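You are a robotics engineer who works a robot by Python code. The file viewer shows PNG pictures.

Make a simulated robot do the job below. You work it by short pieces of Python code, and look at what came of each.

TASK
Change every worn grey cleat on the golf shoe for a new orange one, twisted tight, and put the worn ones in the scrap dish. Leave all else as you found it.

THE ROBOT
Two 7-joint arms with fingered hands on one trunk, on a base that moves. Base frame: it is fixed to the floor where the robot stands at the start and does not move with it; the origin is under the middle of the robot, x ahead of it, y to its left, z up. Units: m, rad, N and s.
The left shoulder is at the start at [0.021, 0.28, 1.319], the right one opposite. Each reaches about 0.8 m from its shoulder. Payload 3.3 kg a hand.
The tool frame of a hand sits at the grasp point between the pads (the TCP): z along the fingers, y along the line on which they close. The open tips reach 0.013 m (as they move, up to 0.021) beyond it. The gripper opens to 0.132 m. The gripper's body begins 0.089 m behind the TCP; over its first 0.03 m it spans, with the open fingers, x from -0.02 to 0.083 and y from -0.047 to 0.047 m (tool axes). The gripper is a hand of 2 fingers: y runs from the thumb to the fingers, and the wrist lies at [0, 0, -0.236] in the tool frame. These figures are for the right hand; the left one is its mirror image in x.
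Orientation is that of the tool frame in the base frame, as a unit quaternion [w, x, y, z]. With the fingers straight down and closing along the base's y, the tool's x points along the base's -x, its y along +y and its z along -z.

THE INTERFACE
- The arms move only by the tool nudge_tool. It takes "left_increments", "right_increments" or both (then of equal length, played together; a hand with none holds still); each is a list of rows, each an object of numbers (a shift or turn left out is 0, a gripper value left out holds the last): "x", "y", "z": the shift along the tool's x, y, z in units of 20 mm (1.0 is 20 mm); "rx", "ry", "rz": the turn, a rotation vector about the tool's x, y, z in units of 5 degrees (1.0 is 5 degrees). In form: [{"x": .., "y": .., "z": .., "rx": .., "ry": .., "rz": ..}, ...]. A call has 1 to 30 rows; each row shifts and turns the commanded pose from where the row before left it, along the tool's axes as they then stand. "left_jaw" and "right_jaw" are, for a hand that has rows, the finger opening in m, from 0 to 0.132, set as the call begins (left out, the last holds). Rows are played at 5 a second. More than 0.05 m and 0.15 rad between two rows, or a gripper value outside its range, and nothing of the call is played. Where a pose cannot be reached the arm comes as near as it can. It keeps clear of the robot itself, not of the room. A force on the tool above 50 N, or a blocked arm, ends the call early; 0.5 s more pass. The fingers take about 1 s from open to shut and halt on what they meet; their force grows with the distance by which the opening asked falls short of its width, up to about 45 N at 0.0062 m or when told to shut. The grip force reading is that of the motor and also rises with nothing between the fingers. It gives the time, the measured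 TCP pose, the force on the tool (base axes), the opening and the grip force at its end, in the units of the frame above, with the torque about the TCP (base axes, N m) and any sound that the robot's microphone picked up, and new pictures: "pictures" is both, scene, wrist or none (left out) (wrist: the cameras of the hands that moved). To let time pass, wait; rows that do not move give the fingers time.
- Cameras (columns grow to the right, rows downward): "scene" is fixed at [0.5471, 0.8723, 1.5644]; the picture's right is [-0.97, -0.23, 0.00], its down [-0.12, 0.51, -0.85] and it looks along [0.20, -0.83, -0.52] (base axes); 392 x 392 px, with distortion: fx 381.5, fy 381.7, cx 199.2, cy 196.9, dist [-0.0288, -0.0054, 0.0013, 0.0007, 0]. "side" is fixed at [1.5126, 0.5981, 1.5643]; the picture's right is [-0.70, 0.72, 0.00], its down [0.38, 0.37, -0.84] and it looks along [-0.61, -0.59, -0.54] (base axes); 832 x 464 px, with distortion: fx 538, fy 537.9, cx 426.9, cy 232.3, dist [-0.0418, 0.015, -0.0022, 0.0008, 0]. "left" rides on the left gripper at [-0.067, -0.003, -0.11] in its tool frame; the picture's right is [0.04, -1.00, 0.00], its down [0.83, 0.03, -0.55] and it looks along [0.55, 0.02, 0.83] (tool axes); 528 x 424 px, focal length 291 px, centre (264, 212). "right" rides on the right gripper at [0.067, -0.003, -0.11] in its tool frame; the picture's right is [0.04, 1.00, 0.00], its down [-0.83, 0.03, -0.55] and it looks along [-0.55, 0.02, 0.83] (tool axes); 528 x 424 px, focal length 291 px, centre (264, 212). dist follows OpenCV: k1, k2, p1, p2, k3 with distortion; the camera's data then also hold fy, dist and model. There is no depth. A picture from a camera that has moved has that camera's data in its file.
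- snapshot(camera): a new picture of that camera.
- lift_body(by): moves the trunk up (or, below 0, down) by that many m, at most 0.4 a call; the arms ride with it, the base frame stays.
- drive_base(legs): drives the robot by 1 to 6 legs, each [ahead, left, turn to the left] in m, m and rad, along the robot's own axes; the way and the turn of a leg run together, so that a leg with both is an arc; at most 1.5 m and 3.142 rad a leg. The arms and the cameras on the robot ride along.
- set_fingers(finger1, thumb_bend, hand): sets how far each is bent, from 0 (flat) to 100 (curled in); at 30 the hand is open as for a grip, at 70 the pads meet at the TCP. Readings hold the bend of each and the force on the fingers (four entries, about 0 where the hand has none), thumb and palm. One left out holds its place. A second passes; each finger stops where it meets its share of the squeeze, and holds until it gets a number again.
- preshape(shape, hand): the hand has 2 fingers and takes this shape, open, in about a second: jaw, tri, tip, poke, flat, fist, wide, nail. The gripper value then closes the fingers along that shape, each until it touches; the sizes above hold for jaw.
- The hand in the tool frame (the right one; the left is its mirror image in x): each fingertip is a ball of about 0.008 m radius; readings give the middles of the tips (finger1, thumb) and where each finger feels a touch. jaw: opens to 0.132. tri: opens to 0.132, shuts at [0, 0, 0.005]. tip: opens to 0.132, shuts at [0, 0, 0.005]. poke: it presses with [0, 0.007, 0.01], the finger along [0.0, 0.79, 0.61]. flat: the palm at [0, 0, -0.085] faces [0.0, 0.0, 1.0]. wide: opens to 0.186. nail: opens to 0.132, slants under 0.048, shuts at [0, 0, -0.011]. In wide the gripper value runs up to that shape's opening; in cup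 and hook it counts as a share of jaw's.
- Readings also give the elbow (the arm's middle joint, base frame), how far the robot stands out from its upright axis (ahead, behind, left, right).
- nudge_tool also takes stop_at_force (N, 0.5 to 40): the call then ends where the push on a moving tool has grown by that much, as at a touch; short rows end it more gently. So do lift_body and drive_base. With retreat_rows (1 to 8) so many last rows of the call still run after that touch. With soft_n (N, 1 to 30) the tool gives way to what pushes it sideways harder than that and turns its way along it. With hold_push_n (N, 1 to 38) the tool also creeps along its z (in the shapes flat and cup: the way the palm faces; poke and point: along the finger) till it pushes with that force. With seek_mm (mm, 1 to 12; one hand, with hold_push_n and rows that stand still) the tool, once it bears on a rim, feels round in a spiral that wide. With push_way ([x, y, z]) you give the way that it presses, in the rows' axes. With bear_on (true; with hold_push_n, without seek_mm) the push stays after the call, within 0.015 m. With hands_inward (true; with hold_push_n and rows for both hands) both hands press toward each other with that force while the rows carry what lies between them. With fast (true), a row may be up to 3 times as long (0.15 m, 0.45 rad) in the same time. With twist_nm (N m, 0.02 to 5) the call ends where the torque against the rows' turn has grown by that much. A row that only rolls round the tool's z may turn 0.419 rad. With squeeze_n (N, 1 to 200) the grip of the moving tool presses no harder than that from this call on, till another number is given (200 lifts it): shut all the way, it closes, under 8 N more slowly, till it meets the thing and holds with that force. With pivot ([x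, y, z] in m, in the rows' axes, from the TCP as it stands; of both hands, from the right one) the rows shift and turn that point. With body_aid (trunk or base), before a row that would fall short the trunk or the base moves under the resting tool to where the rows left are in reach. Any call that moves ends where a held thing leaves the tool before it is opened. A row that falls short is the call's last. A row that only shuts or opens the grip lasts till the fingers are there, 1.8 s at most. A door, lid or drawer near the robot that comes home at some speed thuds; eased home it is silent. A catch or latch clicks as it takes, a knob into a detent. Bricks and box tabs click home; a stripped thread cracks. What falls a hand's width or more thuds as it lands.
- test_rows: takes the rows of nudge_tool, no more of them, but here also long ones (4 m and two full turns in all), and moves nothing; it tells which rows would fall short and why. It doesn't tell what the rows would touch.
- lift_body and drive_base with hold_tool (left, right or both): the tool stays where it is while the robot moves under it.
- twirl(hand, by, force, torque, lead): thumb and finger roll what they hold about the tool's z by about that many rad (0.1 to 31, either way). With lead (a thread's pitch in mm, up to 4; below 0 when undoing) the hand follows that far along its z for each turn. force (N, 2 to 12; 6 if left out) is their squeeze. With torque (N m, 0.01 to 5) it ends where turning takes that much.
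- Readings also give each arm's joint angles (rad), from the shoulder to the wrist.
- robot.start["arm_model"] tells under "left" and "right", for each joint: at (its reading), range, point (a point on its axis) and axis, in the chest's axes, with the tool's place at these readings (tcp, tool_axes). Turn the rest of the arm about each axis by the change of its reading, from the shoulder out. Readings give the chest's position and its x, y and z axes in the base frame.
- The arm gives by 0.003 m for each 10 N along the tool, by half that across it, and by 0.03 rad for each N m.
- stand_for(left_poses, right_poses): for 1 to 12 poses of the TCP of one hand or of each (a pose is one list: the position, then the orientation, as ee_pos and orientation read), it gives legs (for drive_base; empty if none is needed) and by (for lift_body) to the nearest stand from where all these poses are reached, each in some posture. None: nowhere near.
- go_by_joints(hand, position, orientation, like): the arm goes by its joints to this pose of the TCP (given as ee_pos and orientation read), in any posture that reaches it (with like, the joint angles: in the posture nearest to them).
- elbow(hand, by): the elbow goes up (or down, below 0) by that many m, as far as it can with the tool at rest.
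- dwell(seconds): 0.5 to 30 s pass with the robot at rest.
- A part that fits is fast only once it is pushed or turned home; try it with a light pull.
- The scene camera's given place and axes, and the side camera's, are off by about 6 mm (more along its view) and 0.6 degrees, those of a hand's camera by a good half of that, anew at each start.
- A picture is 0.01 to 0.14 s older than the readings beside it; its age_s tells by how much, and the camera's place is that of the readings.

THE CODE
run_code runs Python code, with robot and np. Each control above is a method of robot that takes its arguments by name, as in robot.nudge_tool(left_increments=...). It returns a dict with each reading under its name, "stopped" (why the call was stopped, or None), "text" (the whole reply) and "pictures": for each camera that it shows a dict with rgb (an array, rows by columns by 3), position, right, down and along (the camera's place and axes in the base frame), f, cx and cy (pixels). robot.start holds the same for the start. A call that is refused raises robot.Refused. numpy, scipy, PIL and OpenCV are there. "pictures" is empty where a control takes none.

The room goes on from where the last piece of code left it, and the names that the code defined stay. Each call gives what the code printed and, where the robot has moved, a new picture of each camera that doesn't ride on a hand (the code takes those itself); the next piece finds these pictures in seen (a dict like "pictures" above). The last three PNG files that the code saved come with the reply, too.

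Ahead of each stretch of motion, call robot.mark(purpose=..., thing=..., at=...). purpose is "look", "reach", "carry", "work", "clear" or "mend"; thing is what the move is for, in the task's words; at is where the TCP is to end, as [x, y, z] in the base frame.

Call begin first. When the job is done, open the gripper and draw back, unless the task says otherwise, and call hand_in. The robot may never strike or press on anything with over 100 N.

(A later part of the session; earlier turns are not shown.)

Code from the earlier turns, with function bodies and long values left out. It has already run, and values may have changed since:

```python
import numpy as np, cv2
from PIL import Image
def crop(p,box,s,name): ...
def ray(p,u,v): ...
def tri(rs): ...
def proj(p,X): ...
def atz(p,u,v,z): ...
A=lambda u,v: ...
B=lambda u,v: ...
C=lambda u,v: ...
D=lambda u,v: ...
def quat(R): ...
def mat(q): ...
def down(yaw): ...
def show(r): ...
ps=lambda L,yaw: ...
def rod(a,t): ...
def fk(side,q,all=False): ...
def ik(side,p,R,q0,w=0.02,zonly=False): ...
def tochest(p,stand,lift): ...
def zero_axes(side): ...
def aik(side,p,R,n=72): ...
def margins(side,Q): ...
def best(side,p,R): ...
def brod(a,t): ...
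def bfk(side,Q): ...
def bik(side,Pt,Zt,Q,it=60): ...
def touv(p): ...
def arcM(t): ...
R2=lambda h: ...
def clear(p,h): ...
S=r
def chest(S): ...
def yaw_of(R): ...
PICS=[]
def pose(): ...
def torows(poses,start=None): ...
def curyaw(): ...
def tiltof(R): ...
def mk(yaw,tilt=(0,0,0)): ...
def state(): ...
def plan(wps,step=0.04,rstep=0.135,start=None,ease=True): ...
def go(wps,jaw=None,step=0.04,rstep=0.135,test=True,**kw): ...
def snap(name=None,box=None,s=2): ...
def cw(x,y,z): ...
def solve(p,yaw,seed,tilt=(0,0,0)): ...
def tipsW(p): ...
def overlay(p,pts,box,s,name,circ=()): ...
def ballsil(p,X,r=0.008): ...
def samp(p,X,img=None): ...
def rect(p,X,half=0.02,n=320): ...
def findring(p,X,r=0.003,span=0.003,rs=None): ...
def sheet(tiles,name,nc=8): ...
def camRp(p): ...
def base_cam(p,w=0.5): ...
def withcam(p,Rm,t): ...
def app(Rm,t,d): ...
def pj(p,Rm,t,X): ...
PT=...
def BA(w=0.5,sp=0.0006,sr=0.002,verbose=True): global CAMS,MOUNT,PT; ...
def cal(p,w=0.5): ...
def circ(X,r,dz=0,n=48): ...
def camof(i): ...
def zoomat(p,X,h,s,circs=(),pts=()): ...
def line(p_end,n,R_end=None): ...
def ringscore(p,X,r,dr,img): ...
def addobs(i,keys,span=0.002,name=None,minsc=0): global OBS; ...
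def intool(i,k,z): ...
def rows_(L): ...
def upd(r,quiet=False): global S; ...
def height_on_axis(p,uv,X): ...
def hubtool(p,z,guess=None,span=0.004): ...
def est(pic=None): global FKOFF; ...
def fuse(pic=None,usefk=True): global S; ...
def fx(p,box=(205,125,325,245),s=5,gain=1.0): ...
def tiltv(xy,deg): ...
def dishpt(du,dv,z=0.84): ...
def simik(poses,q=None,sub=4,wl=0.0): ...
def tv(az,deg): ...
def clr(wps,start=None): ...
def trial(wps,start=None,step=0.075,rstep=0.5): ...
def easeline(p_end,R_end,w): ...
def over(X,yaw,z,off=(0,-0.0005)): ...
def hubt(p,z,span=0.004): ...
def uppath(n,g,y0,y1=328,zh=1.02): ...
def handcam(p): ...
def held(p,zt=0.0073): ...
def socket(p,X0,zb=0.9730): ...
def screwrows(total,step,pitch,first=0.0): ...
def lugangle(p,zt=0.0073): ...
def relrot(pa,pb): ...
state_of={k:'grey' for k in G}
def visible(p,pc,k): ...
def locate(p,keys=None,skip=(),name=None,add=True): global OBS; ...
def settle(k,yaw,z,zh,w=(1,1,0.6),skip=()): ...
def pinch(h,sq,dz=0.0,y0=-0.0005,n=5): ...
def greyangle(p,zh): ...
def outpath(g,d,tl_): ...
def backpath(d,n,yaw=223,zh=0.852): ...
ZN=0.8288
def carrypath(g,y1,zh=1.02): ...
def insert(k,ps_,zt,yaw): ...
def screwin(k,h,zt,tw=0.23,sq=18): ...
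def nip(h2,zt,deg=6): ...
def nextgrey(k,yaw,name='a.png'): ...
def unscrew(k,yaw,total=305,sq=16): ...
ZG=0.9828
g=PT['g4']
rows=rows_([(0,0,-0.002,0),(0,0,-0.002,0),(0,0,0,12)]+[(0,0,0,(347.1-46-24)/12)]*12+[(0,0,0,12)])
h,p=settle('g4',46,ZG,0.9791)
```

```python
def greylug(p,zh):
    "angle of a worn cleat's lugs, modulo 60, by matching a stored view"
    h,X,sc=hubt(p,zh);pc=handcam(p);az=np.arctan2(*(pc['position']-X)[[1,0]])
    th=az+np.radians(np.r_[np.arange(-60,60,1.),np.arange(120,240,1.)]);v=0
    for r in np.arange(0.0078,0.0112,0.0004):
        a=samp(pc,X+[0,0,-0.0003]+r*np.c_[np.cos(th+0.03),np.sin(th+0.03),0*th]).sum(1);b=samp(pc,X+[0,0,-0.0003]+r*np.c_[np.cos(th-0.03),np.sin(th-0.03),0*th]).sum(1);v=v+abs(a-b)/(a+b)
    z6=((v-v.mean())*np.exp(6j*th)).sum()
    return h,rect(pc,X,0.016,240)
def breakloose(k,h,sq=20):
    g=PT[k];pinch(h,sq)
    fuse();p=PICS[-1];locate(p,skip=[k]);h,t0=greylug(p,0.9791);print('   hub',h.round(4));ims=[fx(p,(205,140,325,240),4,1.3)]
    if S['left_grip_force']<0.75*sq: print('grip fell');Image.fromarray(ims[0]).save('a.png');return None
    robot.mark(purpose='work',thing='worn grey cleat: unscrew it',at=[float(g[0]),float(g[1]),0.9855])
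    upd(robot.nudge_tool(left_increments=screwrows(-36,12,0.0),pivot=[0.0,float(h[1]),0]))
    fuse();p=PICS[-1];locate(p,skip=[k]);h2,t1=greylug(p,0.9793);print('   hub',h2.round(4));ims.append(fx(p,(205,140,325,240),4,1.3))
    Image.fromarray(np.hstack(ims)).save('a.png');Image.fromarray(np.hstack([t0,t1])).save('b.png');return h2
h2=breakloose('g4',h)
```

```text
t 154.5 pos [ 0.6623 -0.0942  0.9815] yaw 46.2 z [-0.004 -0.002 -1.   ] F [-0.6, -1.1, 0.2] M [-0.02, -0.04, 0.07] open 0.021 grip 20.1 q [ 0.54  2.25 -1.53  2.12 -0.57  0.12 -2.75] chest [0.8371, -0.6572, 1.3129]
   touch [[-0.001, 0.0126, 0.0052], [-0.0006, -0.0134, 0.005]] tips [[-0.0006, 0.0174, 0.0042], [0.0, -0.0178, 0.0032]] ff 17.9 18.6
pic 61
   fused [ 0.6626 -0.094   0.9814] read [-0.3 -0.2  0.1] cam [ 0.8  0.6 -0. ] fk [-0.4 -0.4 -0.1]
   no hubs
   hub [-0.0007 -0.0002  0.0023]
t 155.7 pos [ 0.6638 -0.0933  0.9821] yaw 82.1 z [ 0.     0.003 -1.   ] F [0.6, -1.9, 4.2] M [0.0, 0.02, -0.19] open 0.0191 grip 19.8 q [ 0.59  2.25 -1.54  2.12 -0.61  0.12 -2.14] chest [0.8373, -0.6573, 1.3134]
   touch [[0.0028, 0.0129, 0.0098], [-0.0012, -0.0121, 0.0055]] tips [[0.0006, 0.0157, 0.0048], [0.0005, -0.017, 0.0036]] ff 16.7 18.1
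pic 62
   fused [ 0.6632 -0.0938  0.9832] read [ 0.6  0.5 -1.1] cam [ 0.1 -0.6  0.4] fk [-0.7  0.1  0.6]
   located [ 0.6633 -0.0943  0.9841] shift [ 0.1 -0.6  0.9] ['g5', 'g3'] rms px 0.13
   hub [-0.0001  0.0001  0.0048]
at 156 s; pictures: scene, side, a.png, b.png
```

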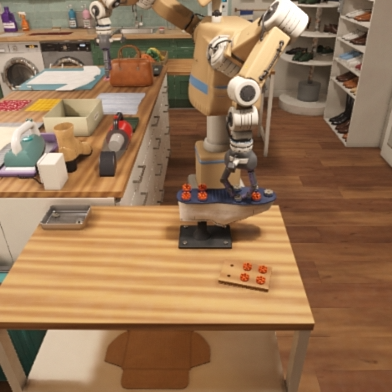

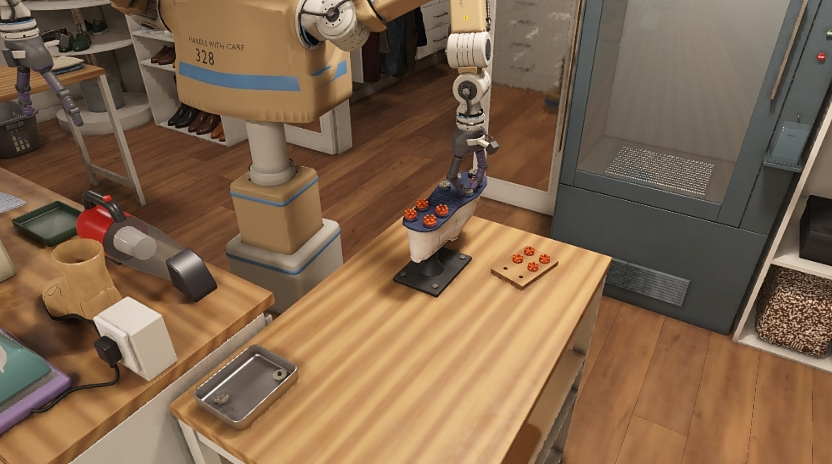

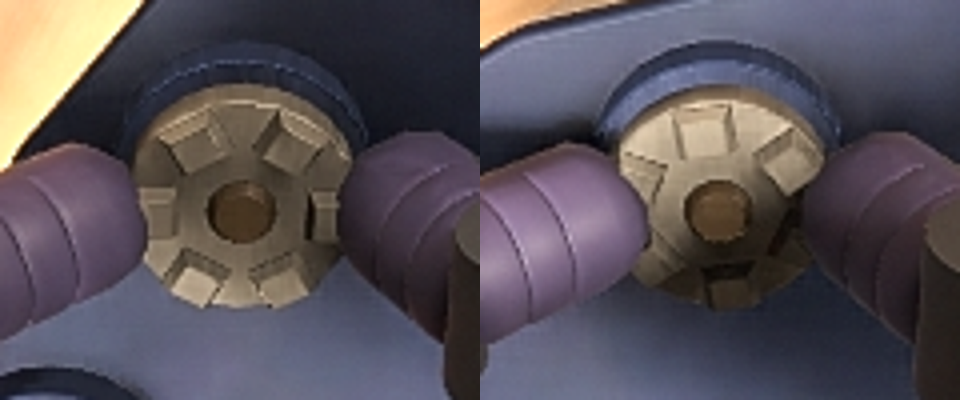

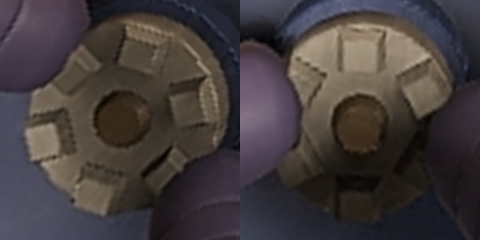

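```python
def turnon(k,deg,rise,h2,sq=None,step=15):
    kw={} if sq is None else dict(squeeze_n=sq)
    a=fx(PICS[-1],(205,140,325,240),4,1.3)
    upd(robot.nudge_tool(left_increments=screwrows(-deg,step,rise*360/deg),pivot=[0.0,float(h2[1]),0],**kw))
    fuse();p=PICS[-1];locate(p,skip=[k]);h,X,sc=hubt(p,0.980);pc=handcam(p);zz=height_on_axis(pc,proj(pc,X)[0],PT[k])[0];print('   hub',h.round(4),'hub height',round(zz,4))
    Image.fromarray(np.hstack([a,fx(p,(205,140,325,240),4,1.3)])).save('a.png');return h
h2=turnon('g4',30,0.0002,h2)
```

```text
t 156.7 pos [ 0.6626 -0.0936  0.9853] yaw 112.3 z [-0.004  0.001 -1.   ] F [-0.9, 0.7, 5.1] M [0.02, 0.05, -0.03] open 0.0191 grip 20.1 q [ 0.65  2.25 -1.54  2.12 -0.68  0.11 -1.62] chest [0.8372, -0.6568, 1.3137]
   touch [[-0.0001, 0.0117, 0.0061], [0.0004, -0.0124, 0.0057]] tips [[0.0003, 0.0148, 0.0041], [0.0005, -0.017, 0.0036]] ff 17.2 16.7
pic 63
   fused [ 0.6622 -0.0933  0.985 ] read [ 0.4 -0.3  0.3] cam [ 0.1 -0.5  0. ] fk [-0.6  0.8 -0.3]
   located [ 0.6626 -0.0935  0.985 ] shift [ 0.4 -0.2  0. ] ['g6', 'g5', 'g3', 'o3'] rms px 0.69
   hub [ 0.0012 -0.0003  0.005 ] hub height 0.98
at 157 s; pictures: scene, side, a.png
```

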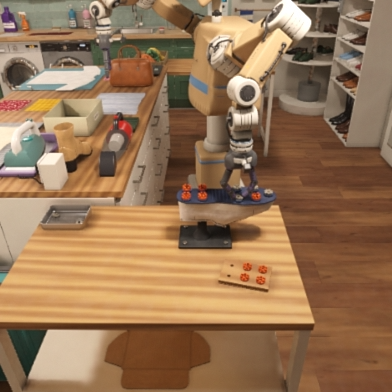

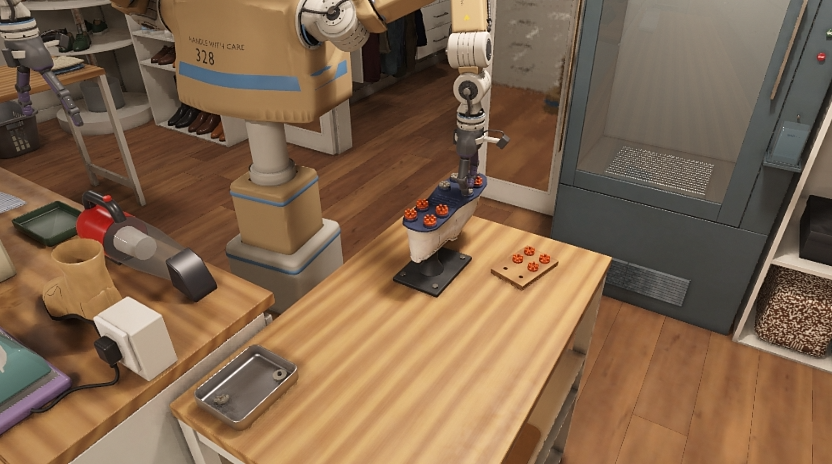

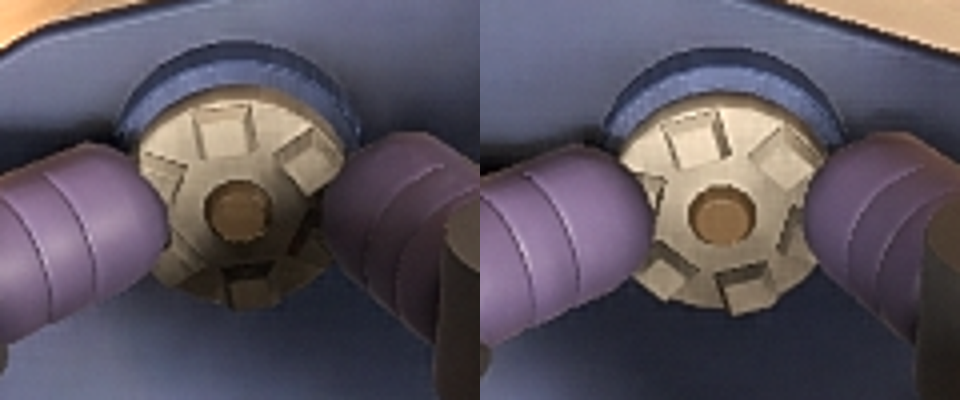

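```python
h2=turnon('g4',240,0.0016,h2,sq=11,step=20)
def deeper(k,z=0.9840):
    g=PT[k];robot.mark(purpose='reach',thing='loose worn grey cleat: take it deeper by the rim',at=[float(g[0]),float(g[1]),z])
    upd(robot.nudge_tool(left_increments=rows_([(0,0,0,0)]),left_jaw=0.032))
    fuse();p=PICS[-1];locate(p,skip=[k]);h,X,sc=hubt(p,0.9814);pc=handcam(p);print('   hub',h.round(4),'height',np.round(height_on_axis(pc,proj(pc,X)[0],g),4))
    a=fx(p,(205,140,325,240),4,1.3)
    pinch(h,10,dz=float(np.clip(pose()[0][2]-z,0,0.004)),y0=0.0)
    fuse();p=PICS[-1];locate(p,skip=[k]);Image.fromarray(np.hstack([a,fx(p,(205,140,325,240),4,1.3)])).save('b.png')
deeper('g4')
```

```text
t 159.7 pos [ 0.6638 -0.0956  0.9868] yaw 352.1 z [ 0.002 -0.002 -1.   ] F [2.2, -2.4, 5.2] M [-0.01, 0.01, -0.02] open 0.0205 grip 11.0 q [ 1.05  2.25 -1.59  2.09 -1.03  0.07  2.49] chest [0.8377, -0.6577, 1.3135]
   touch [[-0.0008, 0.0119, 0.0064], [0.0004, -0.012, 0.0066]] tips [[-0.0002, 0.0162, 0.0041], [0.0007, -0.0183, 0.0044]] ff 9.5 11.1
pic 64
   fused [ 0.6637 -0.0946  0.9865] read [ 0.1 -1.   0.3] cam [ 0.6 -0.3 -0.1] fk [-0.7  1.3 -0.2]
   no hubs
   hub [ 0.002  -0.0002  0.0065] hub height 0.9824
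t 161.8 pos [ 0.6639 -0.0957  0.9871] yaw 352.5 z [ 0.001 -0.008 -1.   ] F [-0.3, -0.4, 0.7] M [-0.01, -0.01, 0.01] open 0.0332 grip 0.1 q [ 1.05  2.25 -1.59  2.09 -1.03  0.08  2.5 ] chest [0.8361, -0.6566, 1.3141]
pic 65
   fused [ 0.6632 -0.095   0.9868] read [ 0.7 -0.7  0.3] cam [ 0.6 -0.5 -0.5] fk [-1.2  1.2  0.2]
   no hubs
   hub [ 0.0012 -0.0006  0.0054] height [0.9832 0.0011]
t 163.1 pos [ 0.6616 -0.0942  0.9818] yaw 352.4 z [ 0.  0. -1.] F [0.1, -0.2, 0.8] M [-0.01, -0.02, 0.03] open 0.0202 grip 9.5 q [ 1.05  2.25 -1.62  2.09 -1.01  0.06  2.49] chest [0.8361, -0.6567, 1.3141]
   touch [[0.0003, 0.013, 0.0052], [-0.0005, -0.0113, 0.0049]] tips [[0.0006, 0.0174, 0.0049], [0.0002, -0.0184, 0.005]] ff 10.2 10.2
pic 66
   fused [ 0.6612 -0.0943  0.9817] read [0.4 0.1 0.1] cam [ 0.7 -0.3  0.4] fk [-1.1  0.2 -0.5]
   no hubs
at 163 s; pictures: scene, side, a.png, b.png
```

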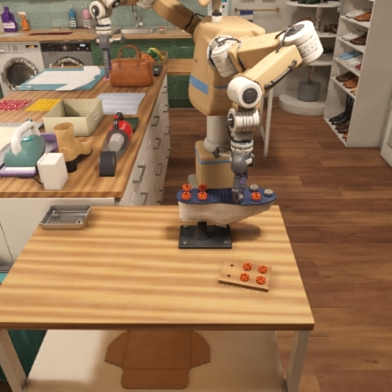

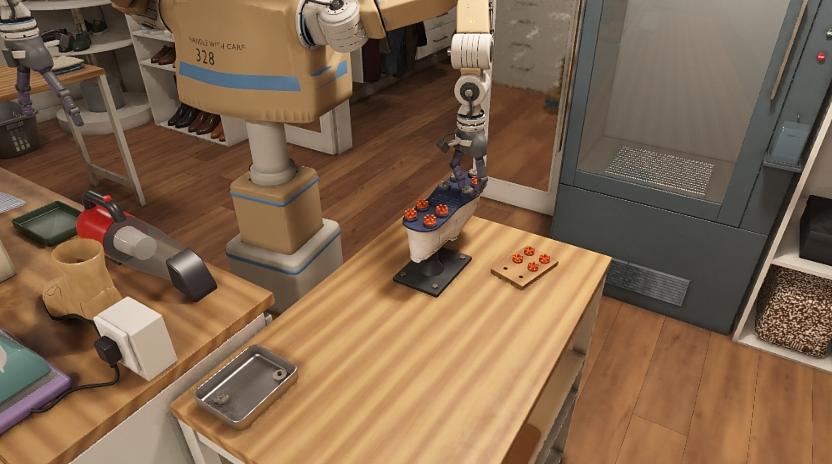

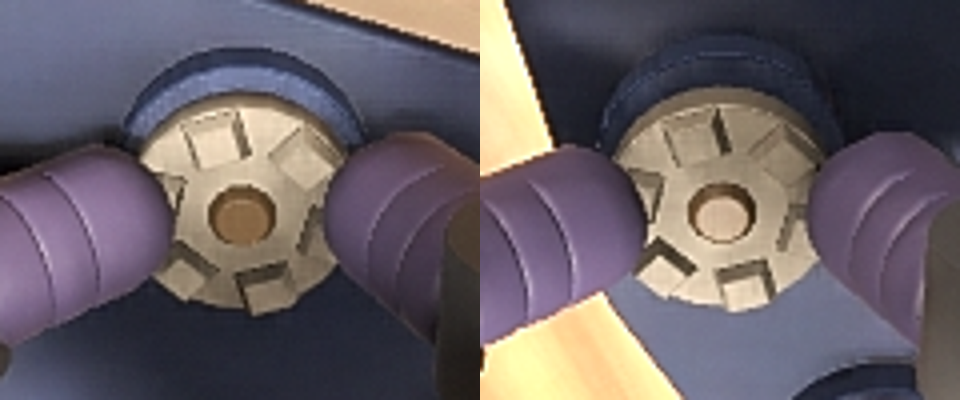

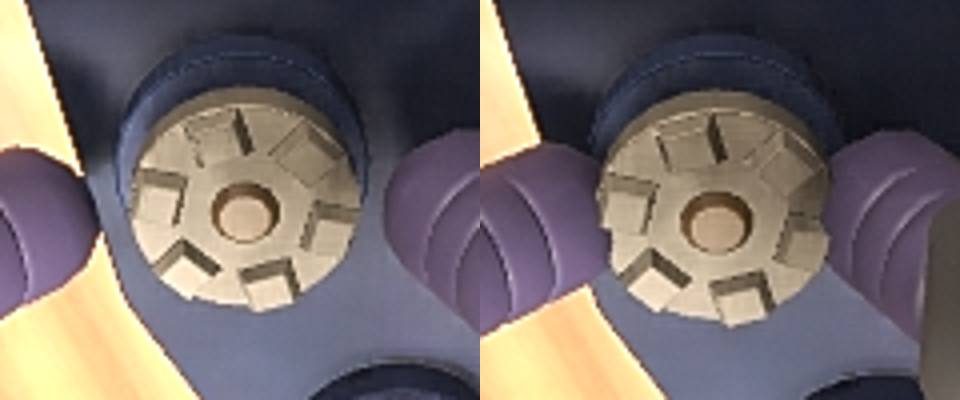

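```python
def liftout(k,d,tl_):
    robot.mark(purpose='carry',thing='worn grey cleat to the scrap dish',at=[float(a) for a in d])
    r=upd(robot.nudge_tool(left_increments=rows_([(0,0,-0.0015,0),(0,0,-0.0025,0),(0,0,-0.004,0),(0,0,-0.007,0),(0,0,-0.012,0),(0,0,-0.012,0)])))
    fuse();p=PICS[-1];Image.fromarray(fx(p,(160,90,370,270),4,1.3)).save('a.png')
    out=outpath(PT[k],d,tl_);clr(out);ok=trial(out,step=0.04,rstep=0.2);print(len(plan(out,rstep=0.145)));return out
d=dishpt(0.025,0.016,0.838);tl_=43
out=liftout('g4',d,tl_)
```

```text
t 164.8 pos [ 0.6615 -0.0945  1.0199] yaw 352.4 z [ 0.  0. -1.] F [-0.4, 0.6, 1.0] M [0.0, 0.02, -0.02] open 0.0203 grip 10.4 q [ 1.    2.32 -1.45  2.13 -1.1   0.15  2.51] chest [0.8361, -0.6566, 1.3141]
   touch [[0.0002, 0.0133, 0.0051], [0.0001, -0.0122, 0.0034]] tips [[0.0006, 0.0174, 0.0049], [0.0002, -0.0184, 0.005]] ff 10.1 10.0
pic 67
   fused [ 0.661  -0.0936  1.0202] read [ 0.5 -0.9 -0.3] cam [0.5 1.1 0.3] fk [-1.  -0.2  0. ]
{'shoe': (0.012, 10), 'table': (0.014, 10), 'counter': (0.052, 2), 'box': (0.055, 2), 'vac': (0.123, 7), 'dish': (-0.011, 10)}
18 every row is in reach
22
at 165 s; pictures: scene, side, a.png
```

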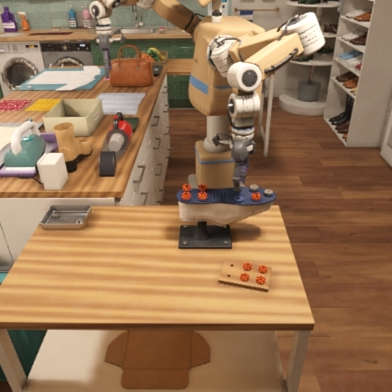

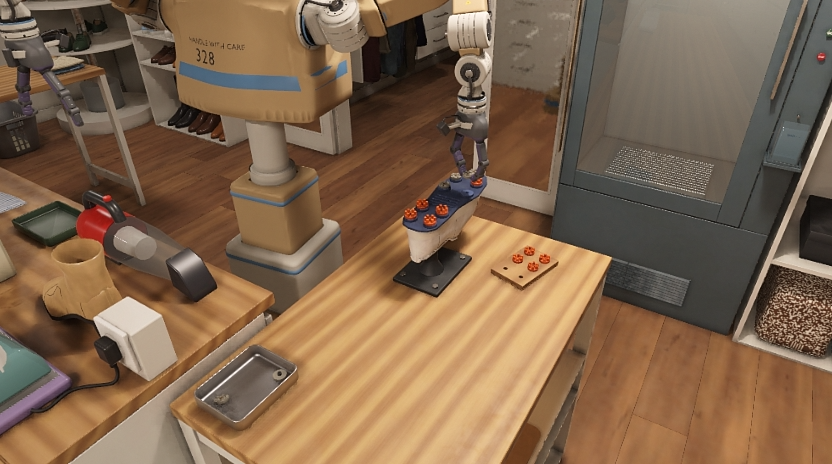

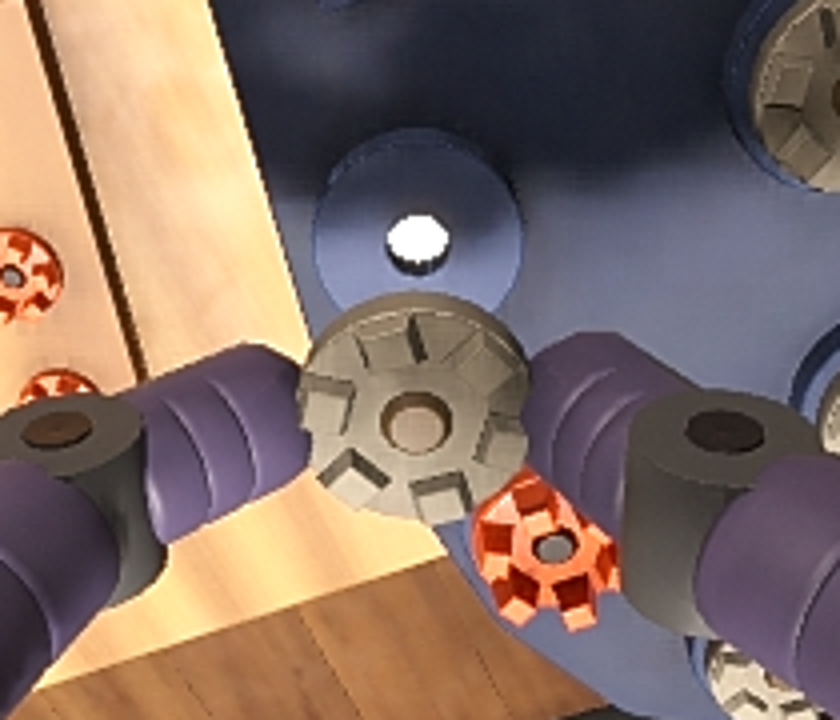

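```python
def dump(out,d):
    r=go(out,rstep=0.145)
    if r['stopped'] or not S['left_touch']: snap('a.png');return False
    robot.mark(purpose='clear',thing='worn grey cleat: let it go in the scrap dish',at=[float(a_) for a_ in d])
    upd(robot.nudge_tool(left_increments=rows_([(0,0,0,0)]),left_jaw=0.037))
    p=snap();Image.fromarray(fx(p,(100,40,430,272),3)).save('c.png');return True
def toboard(k,d,yaw=223):
    n=PT[k];back=backpath(d,n,yaw,0.850);full=back+[list(over(n,yaw,ZN))+[yaw]];clr(full)
    if not trial(full): return False
    robot.mark(purpose='reach',thing='next new orange cleat on the board',at=[float(n[0]),float(n[1]),ZN])
    go(back,rstep=0.145);fuse(usefk=False);p=PICS[-1];locate(p);print('   ',hubt(p,n[2]));crop(p,(0,0,528,424),2,'a.png');return True
state_of['g4']='empty'
if dump(out,d): toboard('n5',d)
```

```text
t 170.1 pos [ 1.2858 -0.0729  0.836 ] yaw 209.9 z [ 0.585  0.354 -0.73 ] F [0.3, 0.1, -0.2] M [0.0, 0.01, -0.04] open 0.0203 grip 10.1 q [ 1.    0.44 -1.49  0.64 -0.28 -0.33  0.08] chest [0.8398, -0.6573, 1.3147]
   touch [[-0.0002, 0.0123, 0.0045], [-0.0001, -0.0113, 0.004]] tips [[0.0006, 0.0174, 0.0049], [0.0002, -0.0184, 0.005]] ff 9.9 9.8
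t 171.1 pos [ 1.2855 -0.0728  0.8359] yaw 210.0 z [ 0.583  0.355 -0.731] F [-0.6, 1.0, -0.2] M [-0.01, 0.03, 0.02] open 0.0361 grip 0.0 q [ 1.    0.44 -1.49  0.64 -0.28 -0.33  0.09] chest [0.8397, -0.6573, 1.3147]
pic 68
{'shoe': (0.015, 5), 'table': (0.002, 10), 'counter': (0.054, 2), 'box': (0.056, 2), 'vac': (0.127, 7), 'dish': (-0.007, 10)}
11 every row is in reach
t 176.5 pos [0.6144 0.0761 0.8503] yaw 222.9 z [ 0.002  0.001 -1.   ] F [0.5, -0.1, 0.7] M [0.02, 0.0, 0.02] open 0.0358 grip 0.0 q [ 0.3   1.52 -1.58  0.82 -0.36  0.67  0.14] chest [0.8374, -0.6554, 1.313]
pic 69
   fused [0.6142 0.0759 0.8504] read [ 0.2  0.2 -0.1] cam [-0.2 -0.2  0.1] fk [-0.   1.3  0.9]
   located [0.6143 0.0755 0.8506] shift [ 0.1 -0.4  0.2] ['n6', 'n2', 'n5'] rms px 0.18
    (array([-0.00136188,  0.00148389,  0.0289516 ]), array([0.61432702, 0.0735216 , 0.82161369]), np.float64(6.785884334557725))
at 177 s; pictures: scene, side, c.png, a.png
```

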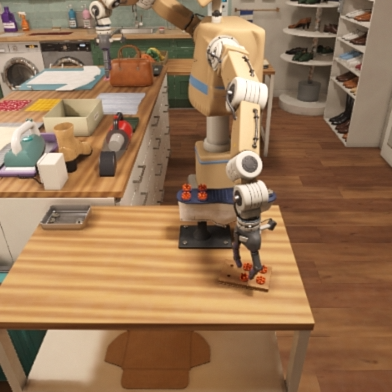

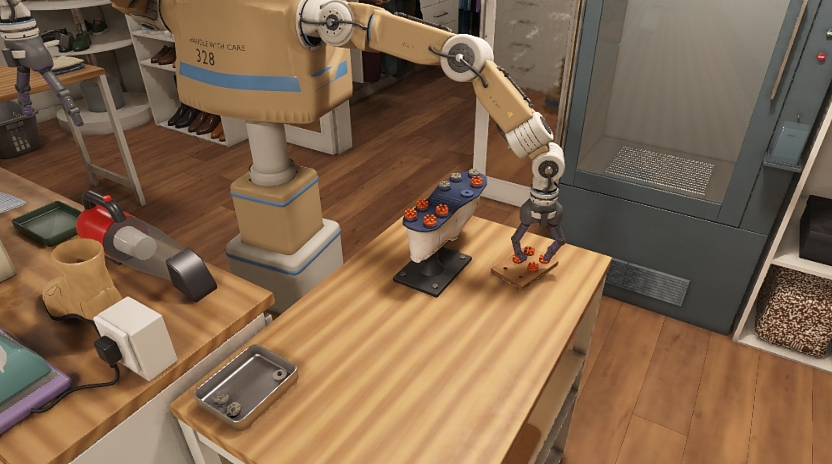

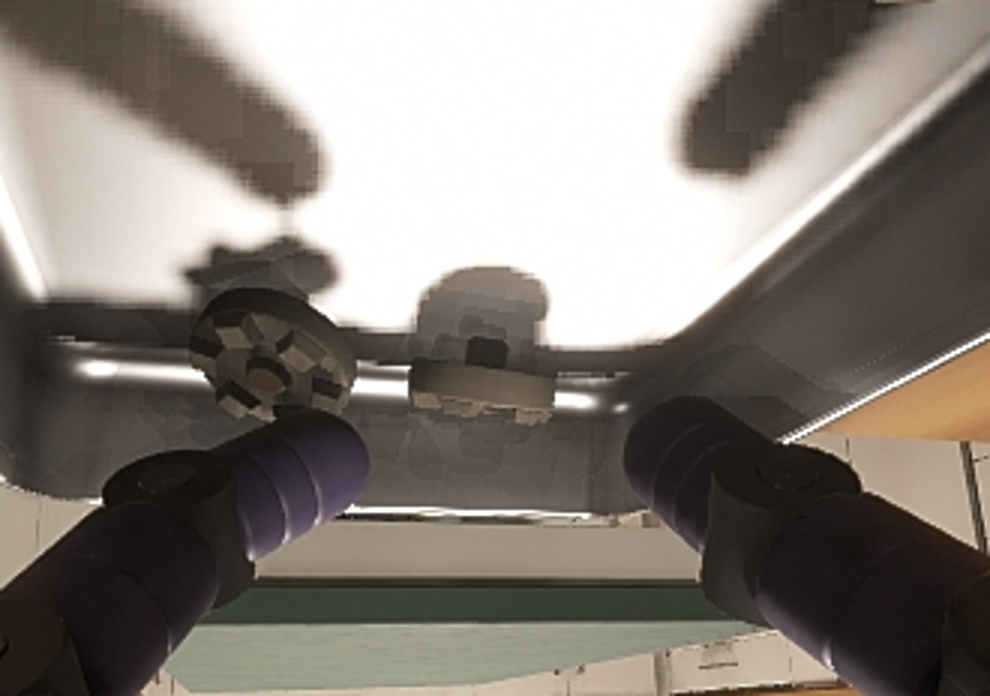

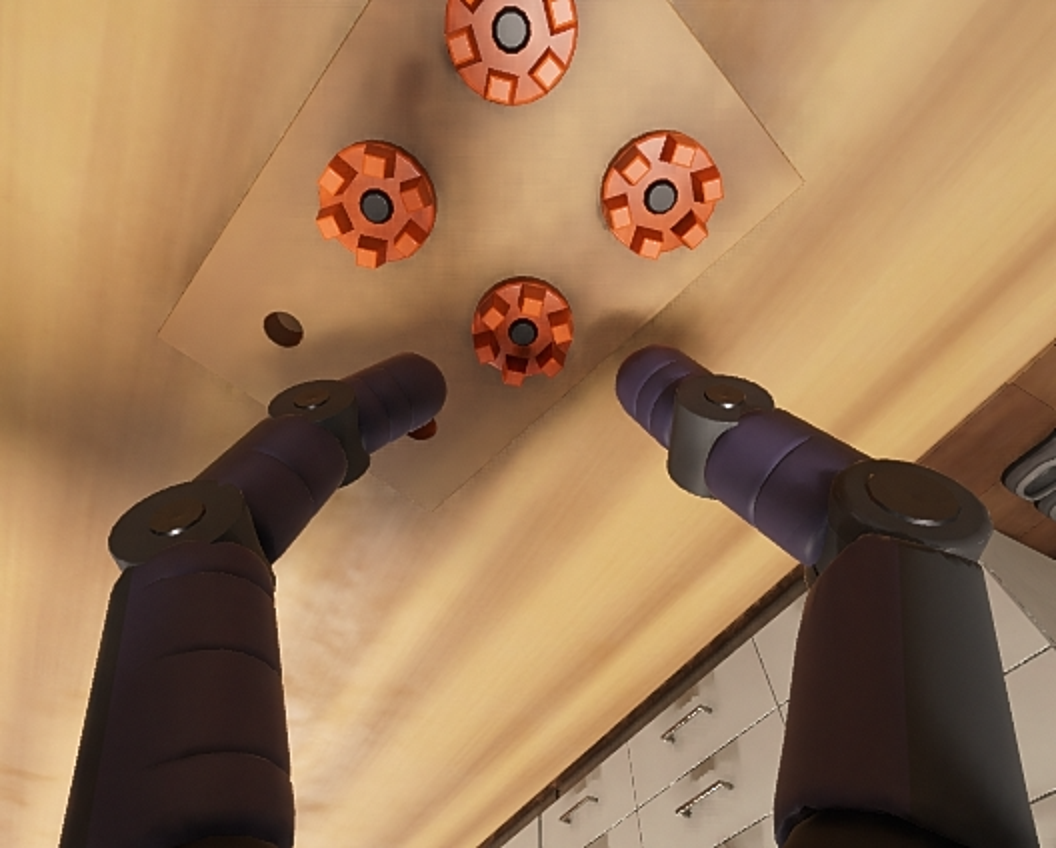

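```python
def picknew(k,yaw=223):
    h,p=settle(k,yaw,ZN,0.8216,w=(2,3,3,1.5))
    if np.linalg.norm(h[:2])>0.003: print('too far off');return None
    pinch(h,10,dz=float(np.clip(pose()[0][2]-ZN,-0.0005,0.0015)),y0=0.0)
    fuse(usefk=False);p=PICS[-1];locate(p,skip=[k]);zt=pose()[0][2]-0.8216;print('zt',round(zt,4),held(p,zt));Image.fromarray(fx(p,(160,110,370,270),4)).save('b.png');state_of[k]='gone';return zt
zt=picknew('n5')
ps_=carrypath(PT['g4'],345)
```

```text
t 177.7 pos [0.6143 0.073  0.8286] yaw 222.9 z [ 0.002  0.001 -1.   ] F [0.0, 0.7, 0.6] M [-0.01, -0.01, -0.03] open 0.0358 grip 0.0 q [ 0.25  1.45 -1.57  0.74 -0.31  0.68  0.18] chest [0.8374, -0.6555, 1.313]
pic 70
   fused [0.6149 0.0724 0.8294] read [-0.6  0.6 -0.8] cam [ 0.6 -0.6  0.8] fk [-0.7  2.   0.7]
   located [0.6144 0.0731 0.8297] shift [-0.4  0.7  0.3] ['n3', 'n6', 'n2', 'n5'] rms px 0.18
   hub in tool [ 0.0002 -0.0004  0.0081] [0.6143 0.0735 0.8216] 4.7
t 179.0 pos [0.6138 0.073  0.8291] yaw 222.9 z [ 0.002  0.001 -1.   ] F [-0.6, 0.4, -0.4] M [0.0, -0.02, 0.03] open 0.0203 grip 9.7 q [ 0.26  1.44 -1.58  0.72 -0.32  0.69  0.17] chest [0.8375, -0.6555, 1.313]
   touch [[-0.0001, 0.0116, 0.006], [0.0004, -0.012, 0.0052]] tips [[0.0004, 0.0167, 0.0047], [0.0, -0.018, 0.004]] ff 8.1 8.2
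pic 71
   fused [0.6142 0.0728 0.8287] read [-0.4  0.2  0.4] cam [ 0.4 -0.2 -0.4] fk [ 0.4  1.9 -0.1]
   located [0.6148 0.0736 0.8283] shift [ 0.6  0.8 -0.4] ['n3', 'n6', 'n2'] rms px 0.22
zt 0.0067 (array([ 0.00015419, -0.00048316,  0.00666012]), np.float64(4.520089358109203))
{'shoe': (0.01, 10), 'table': (0.029, 10), 'counter': (0.453, 5), 'box': (0.572, 5), 'vac': (0.467, 5), 'dish': (0.517, 5)}
19 every row is in reach
at 179 s; pictures: scene, side, b.png
```

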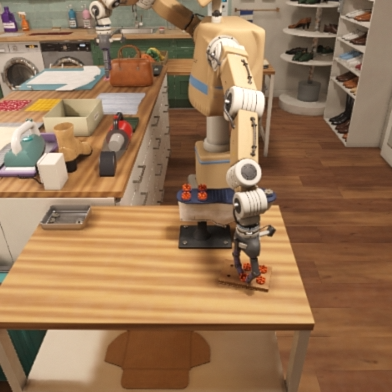

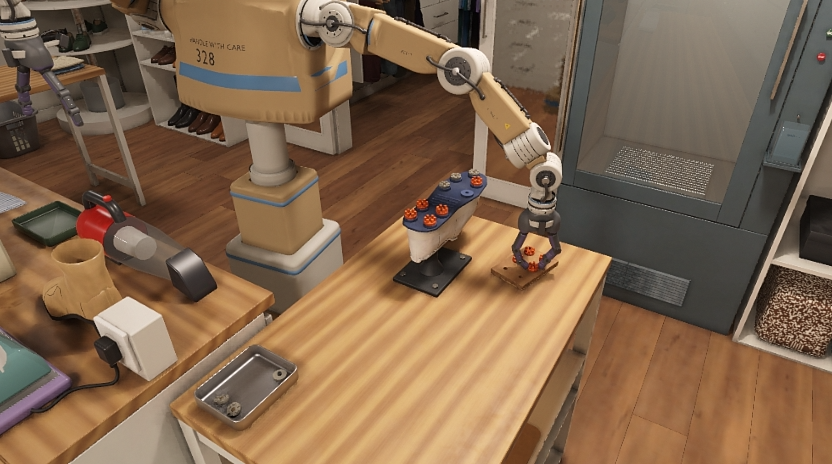

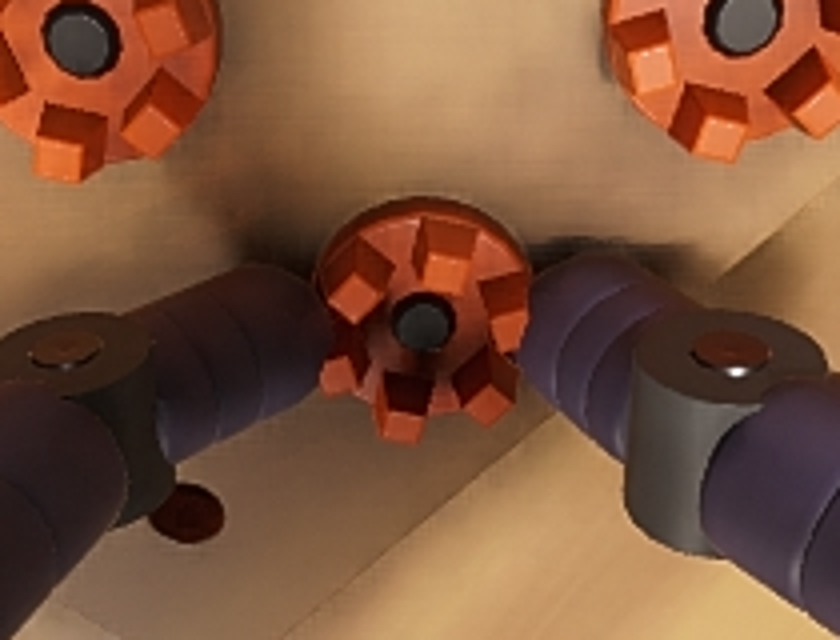

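```python
def fit(k,ps_,zt,yaw):
    h=insert(k,ps_,zt,yaw)
    if h is None: return
    t,R=pose();X=t+R@h
    if abs(X[2]-0.9815)>0.0013 or np.linalg.norm(X[:2]-PT[k][:2])>0.0017: print('not seated as expected');return h
    Image.open('a.png').save('b.png')
    return screwin(k,h,zt,tw=0.28,sq=20)
h2=fit('g4',ps_,zt,345)
```

```text
t 183.3 pos [ 0.6632 -0.0949  1.0213] yaw 345.1 z [-0.004 -0.001 -1.   ] F [1.2, -0.4, 0.0] M [-0.05, -0.02, 0.01] open 0.0204 grip 10.3 q [ 1.    2.31 -1.44  2.14 -1.12  0.15  2.4 ] chest [0.8366, -0.6579, 1.3133]
   touch [[0.0006, 0.0116, 0.0059], [0.0005, -0.0118, 0.0057]] tips [[0.0004, 0.0167, 0.0047], [0.0, -0.018, 0.004]] ff 8.2 8.2
pic 72
   fused [ 0.6635 -0.0952  1.0213] read [-0.3  0.3  0. ] cam [ 1.1  0.2 -0.5] fk [-0.8 -0.5  0.5]
   located [ 0.6639 -0.0951  1.0213] shift [0.4 0.1 0.1] ['g5', 'g3'] rms px 0.3
   held [ 0.0004 -0.0004  0.0067] 9.2 socket [ 0.6634 -0.0946  0.973 ] map [ 0.6631 -0.0946  0.9792] 10.4
t 186.1 pos [ 0.6628 -0.0944  0.9893] yaw 344.7 z [-0.004 -0.003 -1.   ] F [1.1, -1.1, -1.7] M [0.05, 0.0, 0.02] open 0.0205 grip 10.5 q [ 1.03  2.25 -1.57  2.1  -1.03  0.08  2.37] chest [0.8366, -0.6578, 1.3132]
   touch [[0.0005, 0.011, 0.0057], [-0.0001, -0.0119, 0.0046]] tips [[0.0004, 0.0167, 0.0047], [0.0, -0.018, 0.004]] ff 7.9 8.5
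   > stopped in row 11 (left hand): the force on the tool changed by as much as was asked; the commanded pose now lies on the row's line, as far along as the tool got
pic 73
   fused [ 0.663  -0.0945  0.9885] read [-0.2  0.1  0.8] cam [ 0.4  0.  -0.9] fk [-0.1 -0.1  0.1]
   located [ 0.6632 -0.0944  0.9882] shift [ 0.2  0.1 -0.3] ['g6', 'g5'] rms px 0.18
   held [ 0.0001 -0.0006  0.0067] hub at [ 0.663  -0.0949  0.9815] lug 30.5
t 190.2 pos [ 0.6621 -0.0936  0.986 ] yaw 66.7 z [-0.003 -0.002 -1.   ] F [0.1, -0.4, 1.7] M [0.0, 0.05, 0.29] open 0.021 grip 20.2 q [ 0.58  2.26 -1.52  2.12 -0.62  0.13 -2.4 ] chest [0.8371, -0.658, 1.3137]
   touch [[-0.0008, 0.0123, 0.0047], [0.0006, -0.0128, 0.0043]] tips [[0.0004, 0.0167, 0.0047], [0.0, -0.018, 0.004]] ff 20.6 21.3
   > stopped in row 18 (left hand): the torque grew by the amount asked; the commanded pose is now the measured one
pic 74
   fused [ 0.6623 -0.0943  0.9861] read [-0.2  0.7 -0.1] cam [0.6 0.  0.2] fk [-0.4 -0.7 -0. ]
   located [ 0.6629 -0.0942  0.9859] shift [ 0.7  0.1 -0.2] ['g5', 'g3'] rms px 0.1
   held [ 0.0003 -0.0005  0.0067] hub at [ 0.6633 -0.0947  0.9793] hand turned 278.0 cleat turned 270.5 lug 0.0
at 190 s; pictures: scene, side, b.png, a.png
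```

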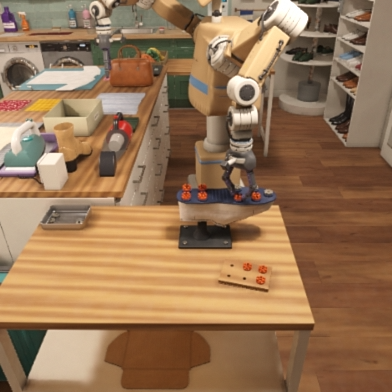

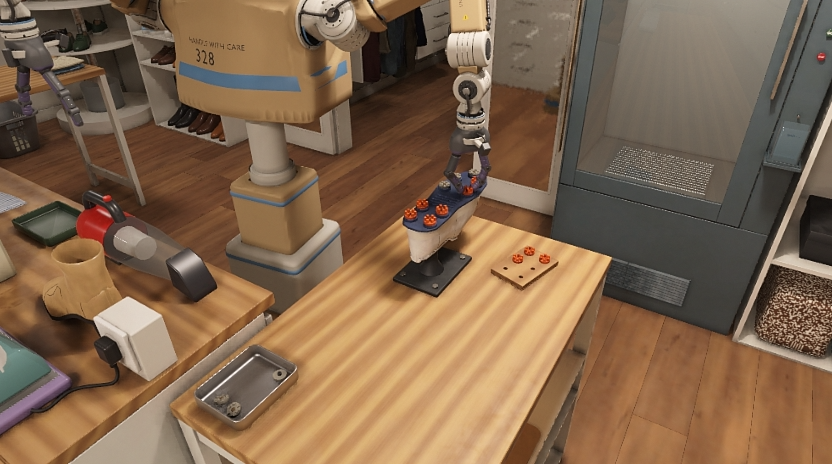

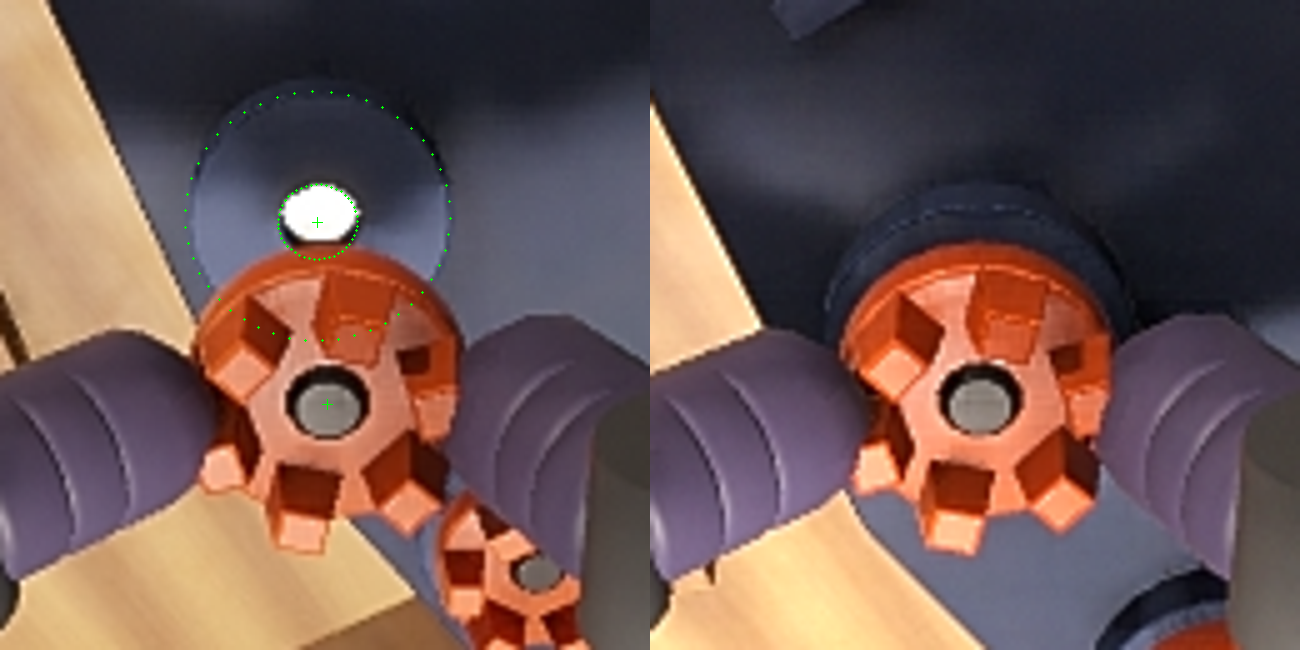

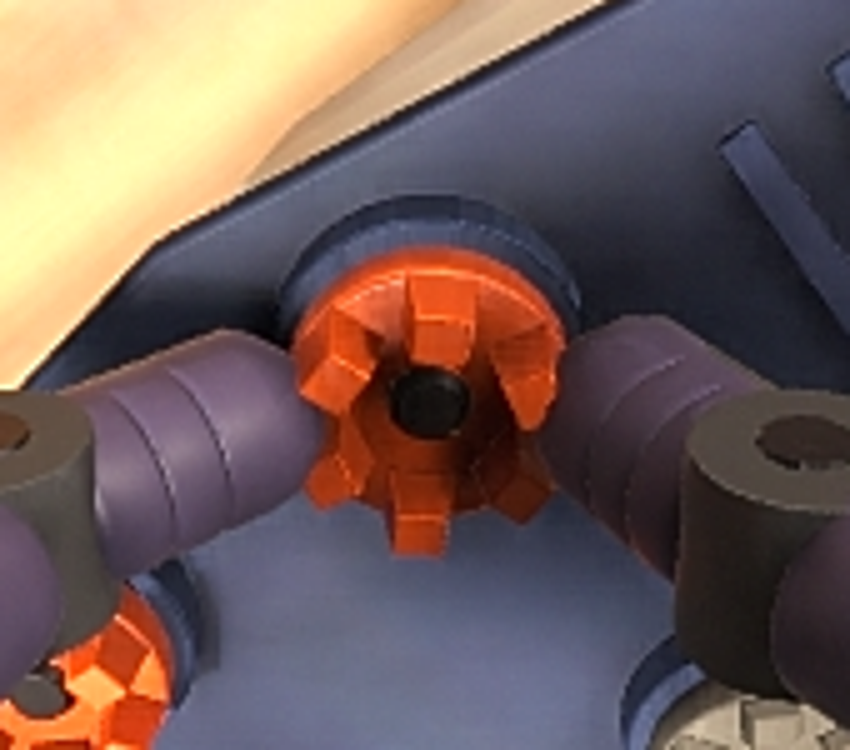

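```python
state_of['g4']='new';ZG=0.9822
if nextgrey('g3',50):
    h,p=settle('g3',50,ZG,0.9791)
    Image.fromarray(fx(p,(160,110,370,270),5,1.3)).save('a.png')
```

```text
t 191.6 pos [ 0.6619 -0.0934  0.9859] yaw 66.3 z [-0.005 -0.003 -1.   ] F [0.5, 0.5, 0.9] M [0.01, 0.02, -0.02] open 0.0368 grip 0.0 q [ 0.58  2.26 -1.52  2.12 -0.62  0.13 -2.41] chest [0.8368, -0.6578, 1.3136]
6 every row is in reach
t 193.2 pos [ 0.6763 -0.1531  0.994 ] yaw 49.7 z [ 0.001 -0.002 -1.   ] F [0.5, 0.1, -0.3] M [0.02, -0.02, 0.0] open 0.0368 grip 0.1 q [ 0.58  2.34 -1.53  2.38 -0.6  -0.02 -2.61] chest [0.8367, -0.6576, 1.3136]
pic 75
   fused [ 0.6765 -0.1534  0.9943] read [-0.2  0.3 -0.3] cam [ 1.   0.  -0.6] fk [-0.8 -0.3  0.8]
   located [ 0.6768 -0.1528  0.9952] shift [0.3 0.6 0.9] ['g5', 'g3', 'g4'] rms px 0.23
    (array([ 4.57287490e-04, -2.36909525e-05,  1.58695758e-02]), array([ 0.67652457, -0.15320437,  0.97932522]), np.float64(3.6859402423247665))
t 194.3 pos [ 0.6754 -0.1536  0.9831] yaw 50.3 z [-0.002  0.008 -1.   ] F [0.7, 0.2, -0.2] M [0.02, -0.03, -0.01] open 0.0368 grip 0.2 q [ 0.59  2.3  -1.57  2.37 -0.58 -0.07 -2.6 ] chest [0.8368, -0.6581, 1.3136]
pic 76
   fused [ 0.6759 -0.1535  0.9827] read [-0.5 -0.1  0.4] cam [ 0.5  0.1 -0.8] fk [0.  0.  0.4]
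   located [ 0.6769 -0.1532  0.9833] shift [0.9 0.3 0.5] ['g5', 'g3', 'g4'] rms px 0.22
   hub in tool [0.0003 0.0003 0.0042] [ 0.6764 -0.1533  0.9791] 2.9
at 194 s; pictures: scene, side, b.png, a.png
```

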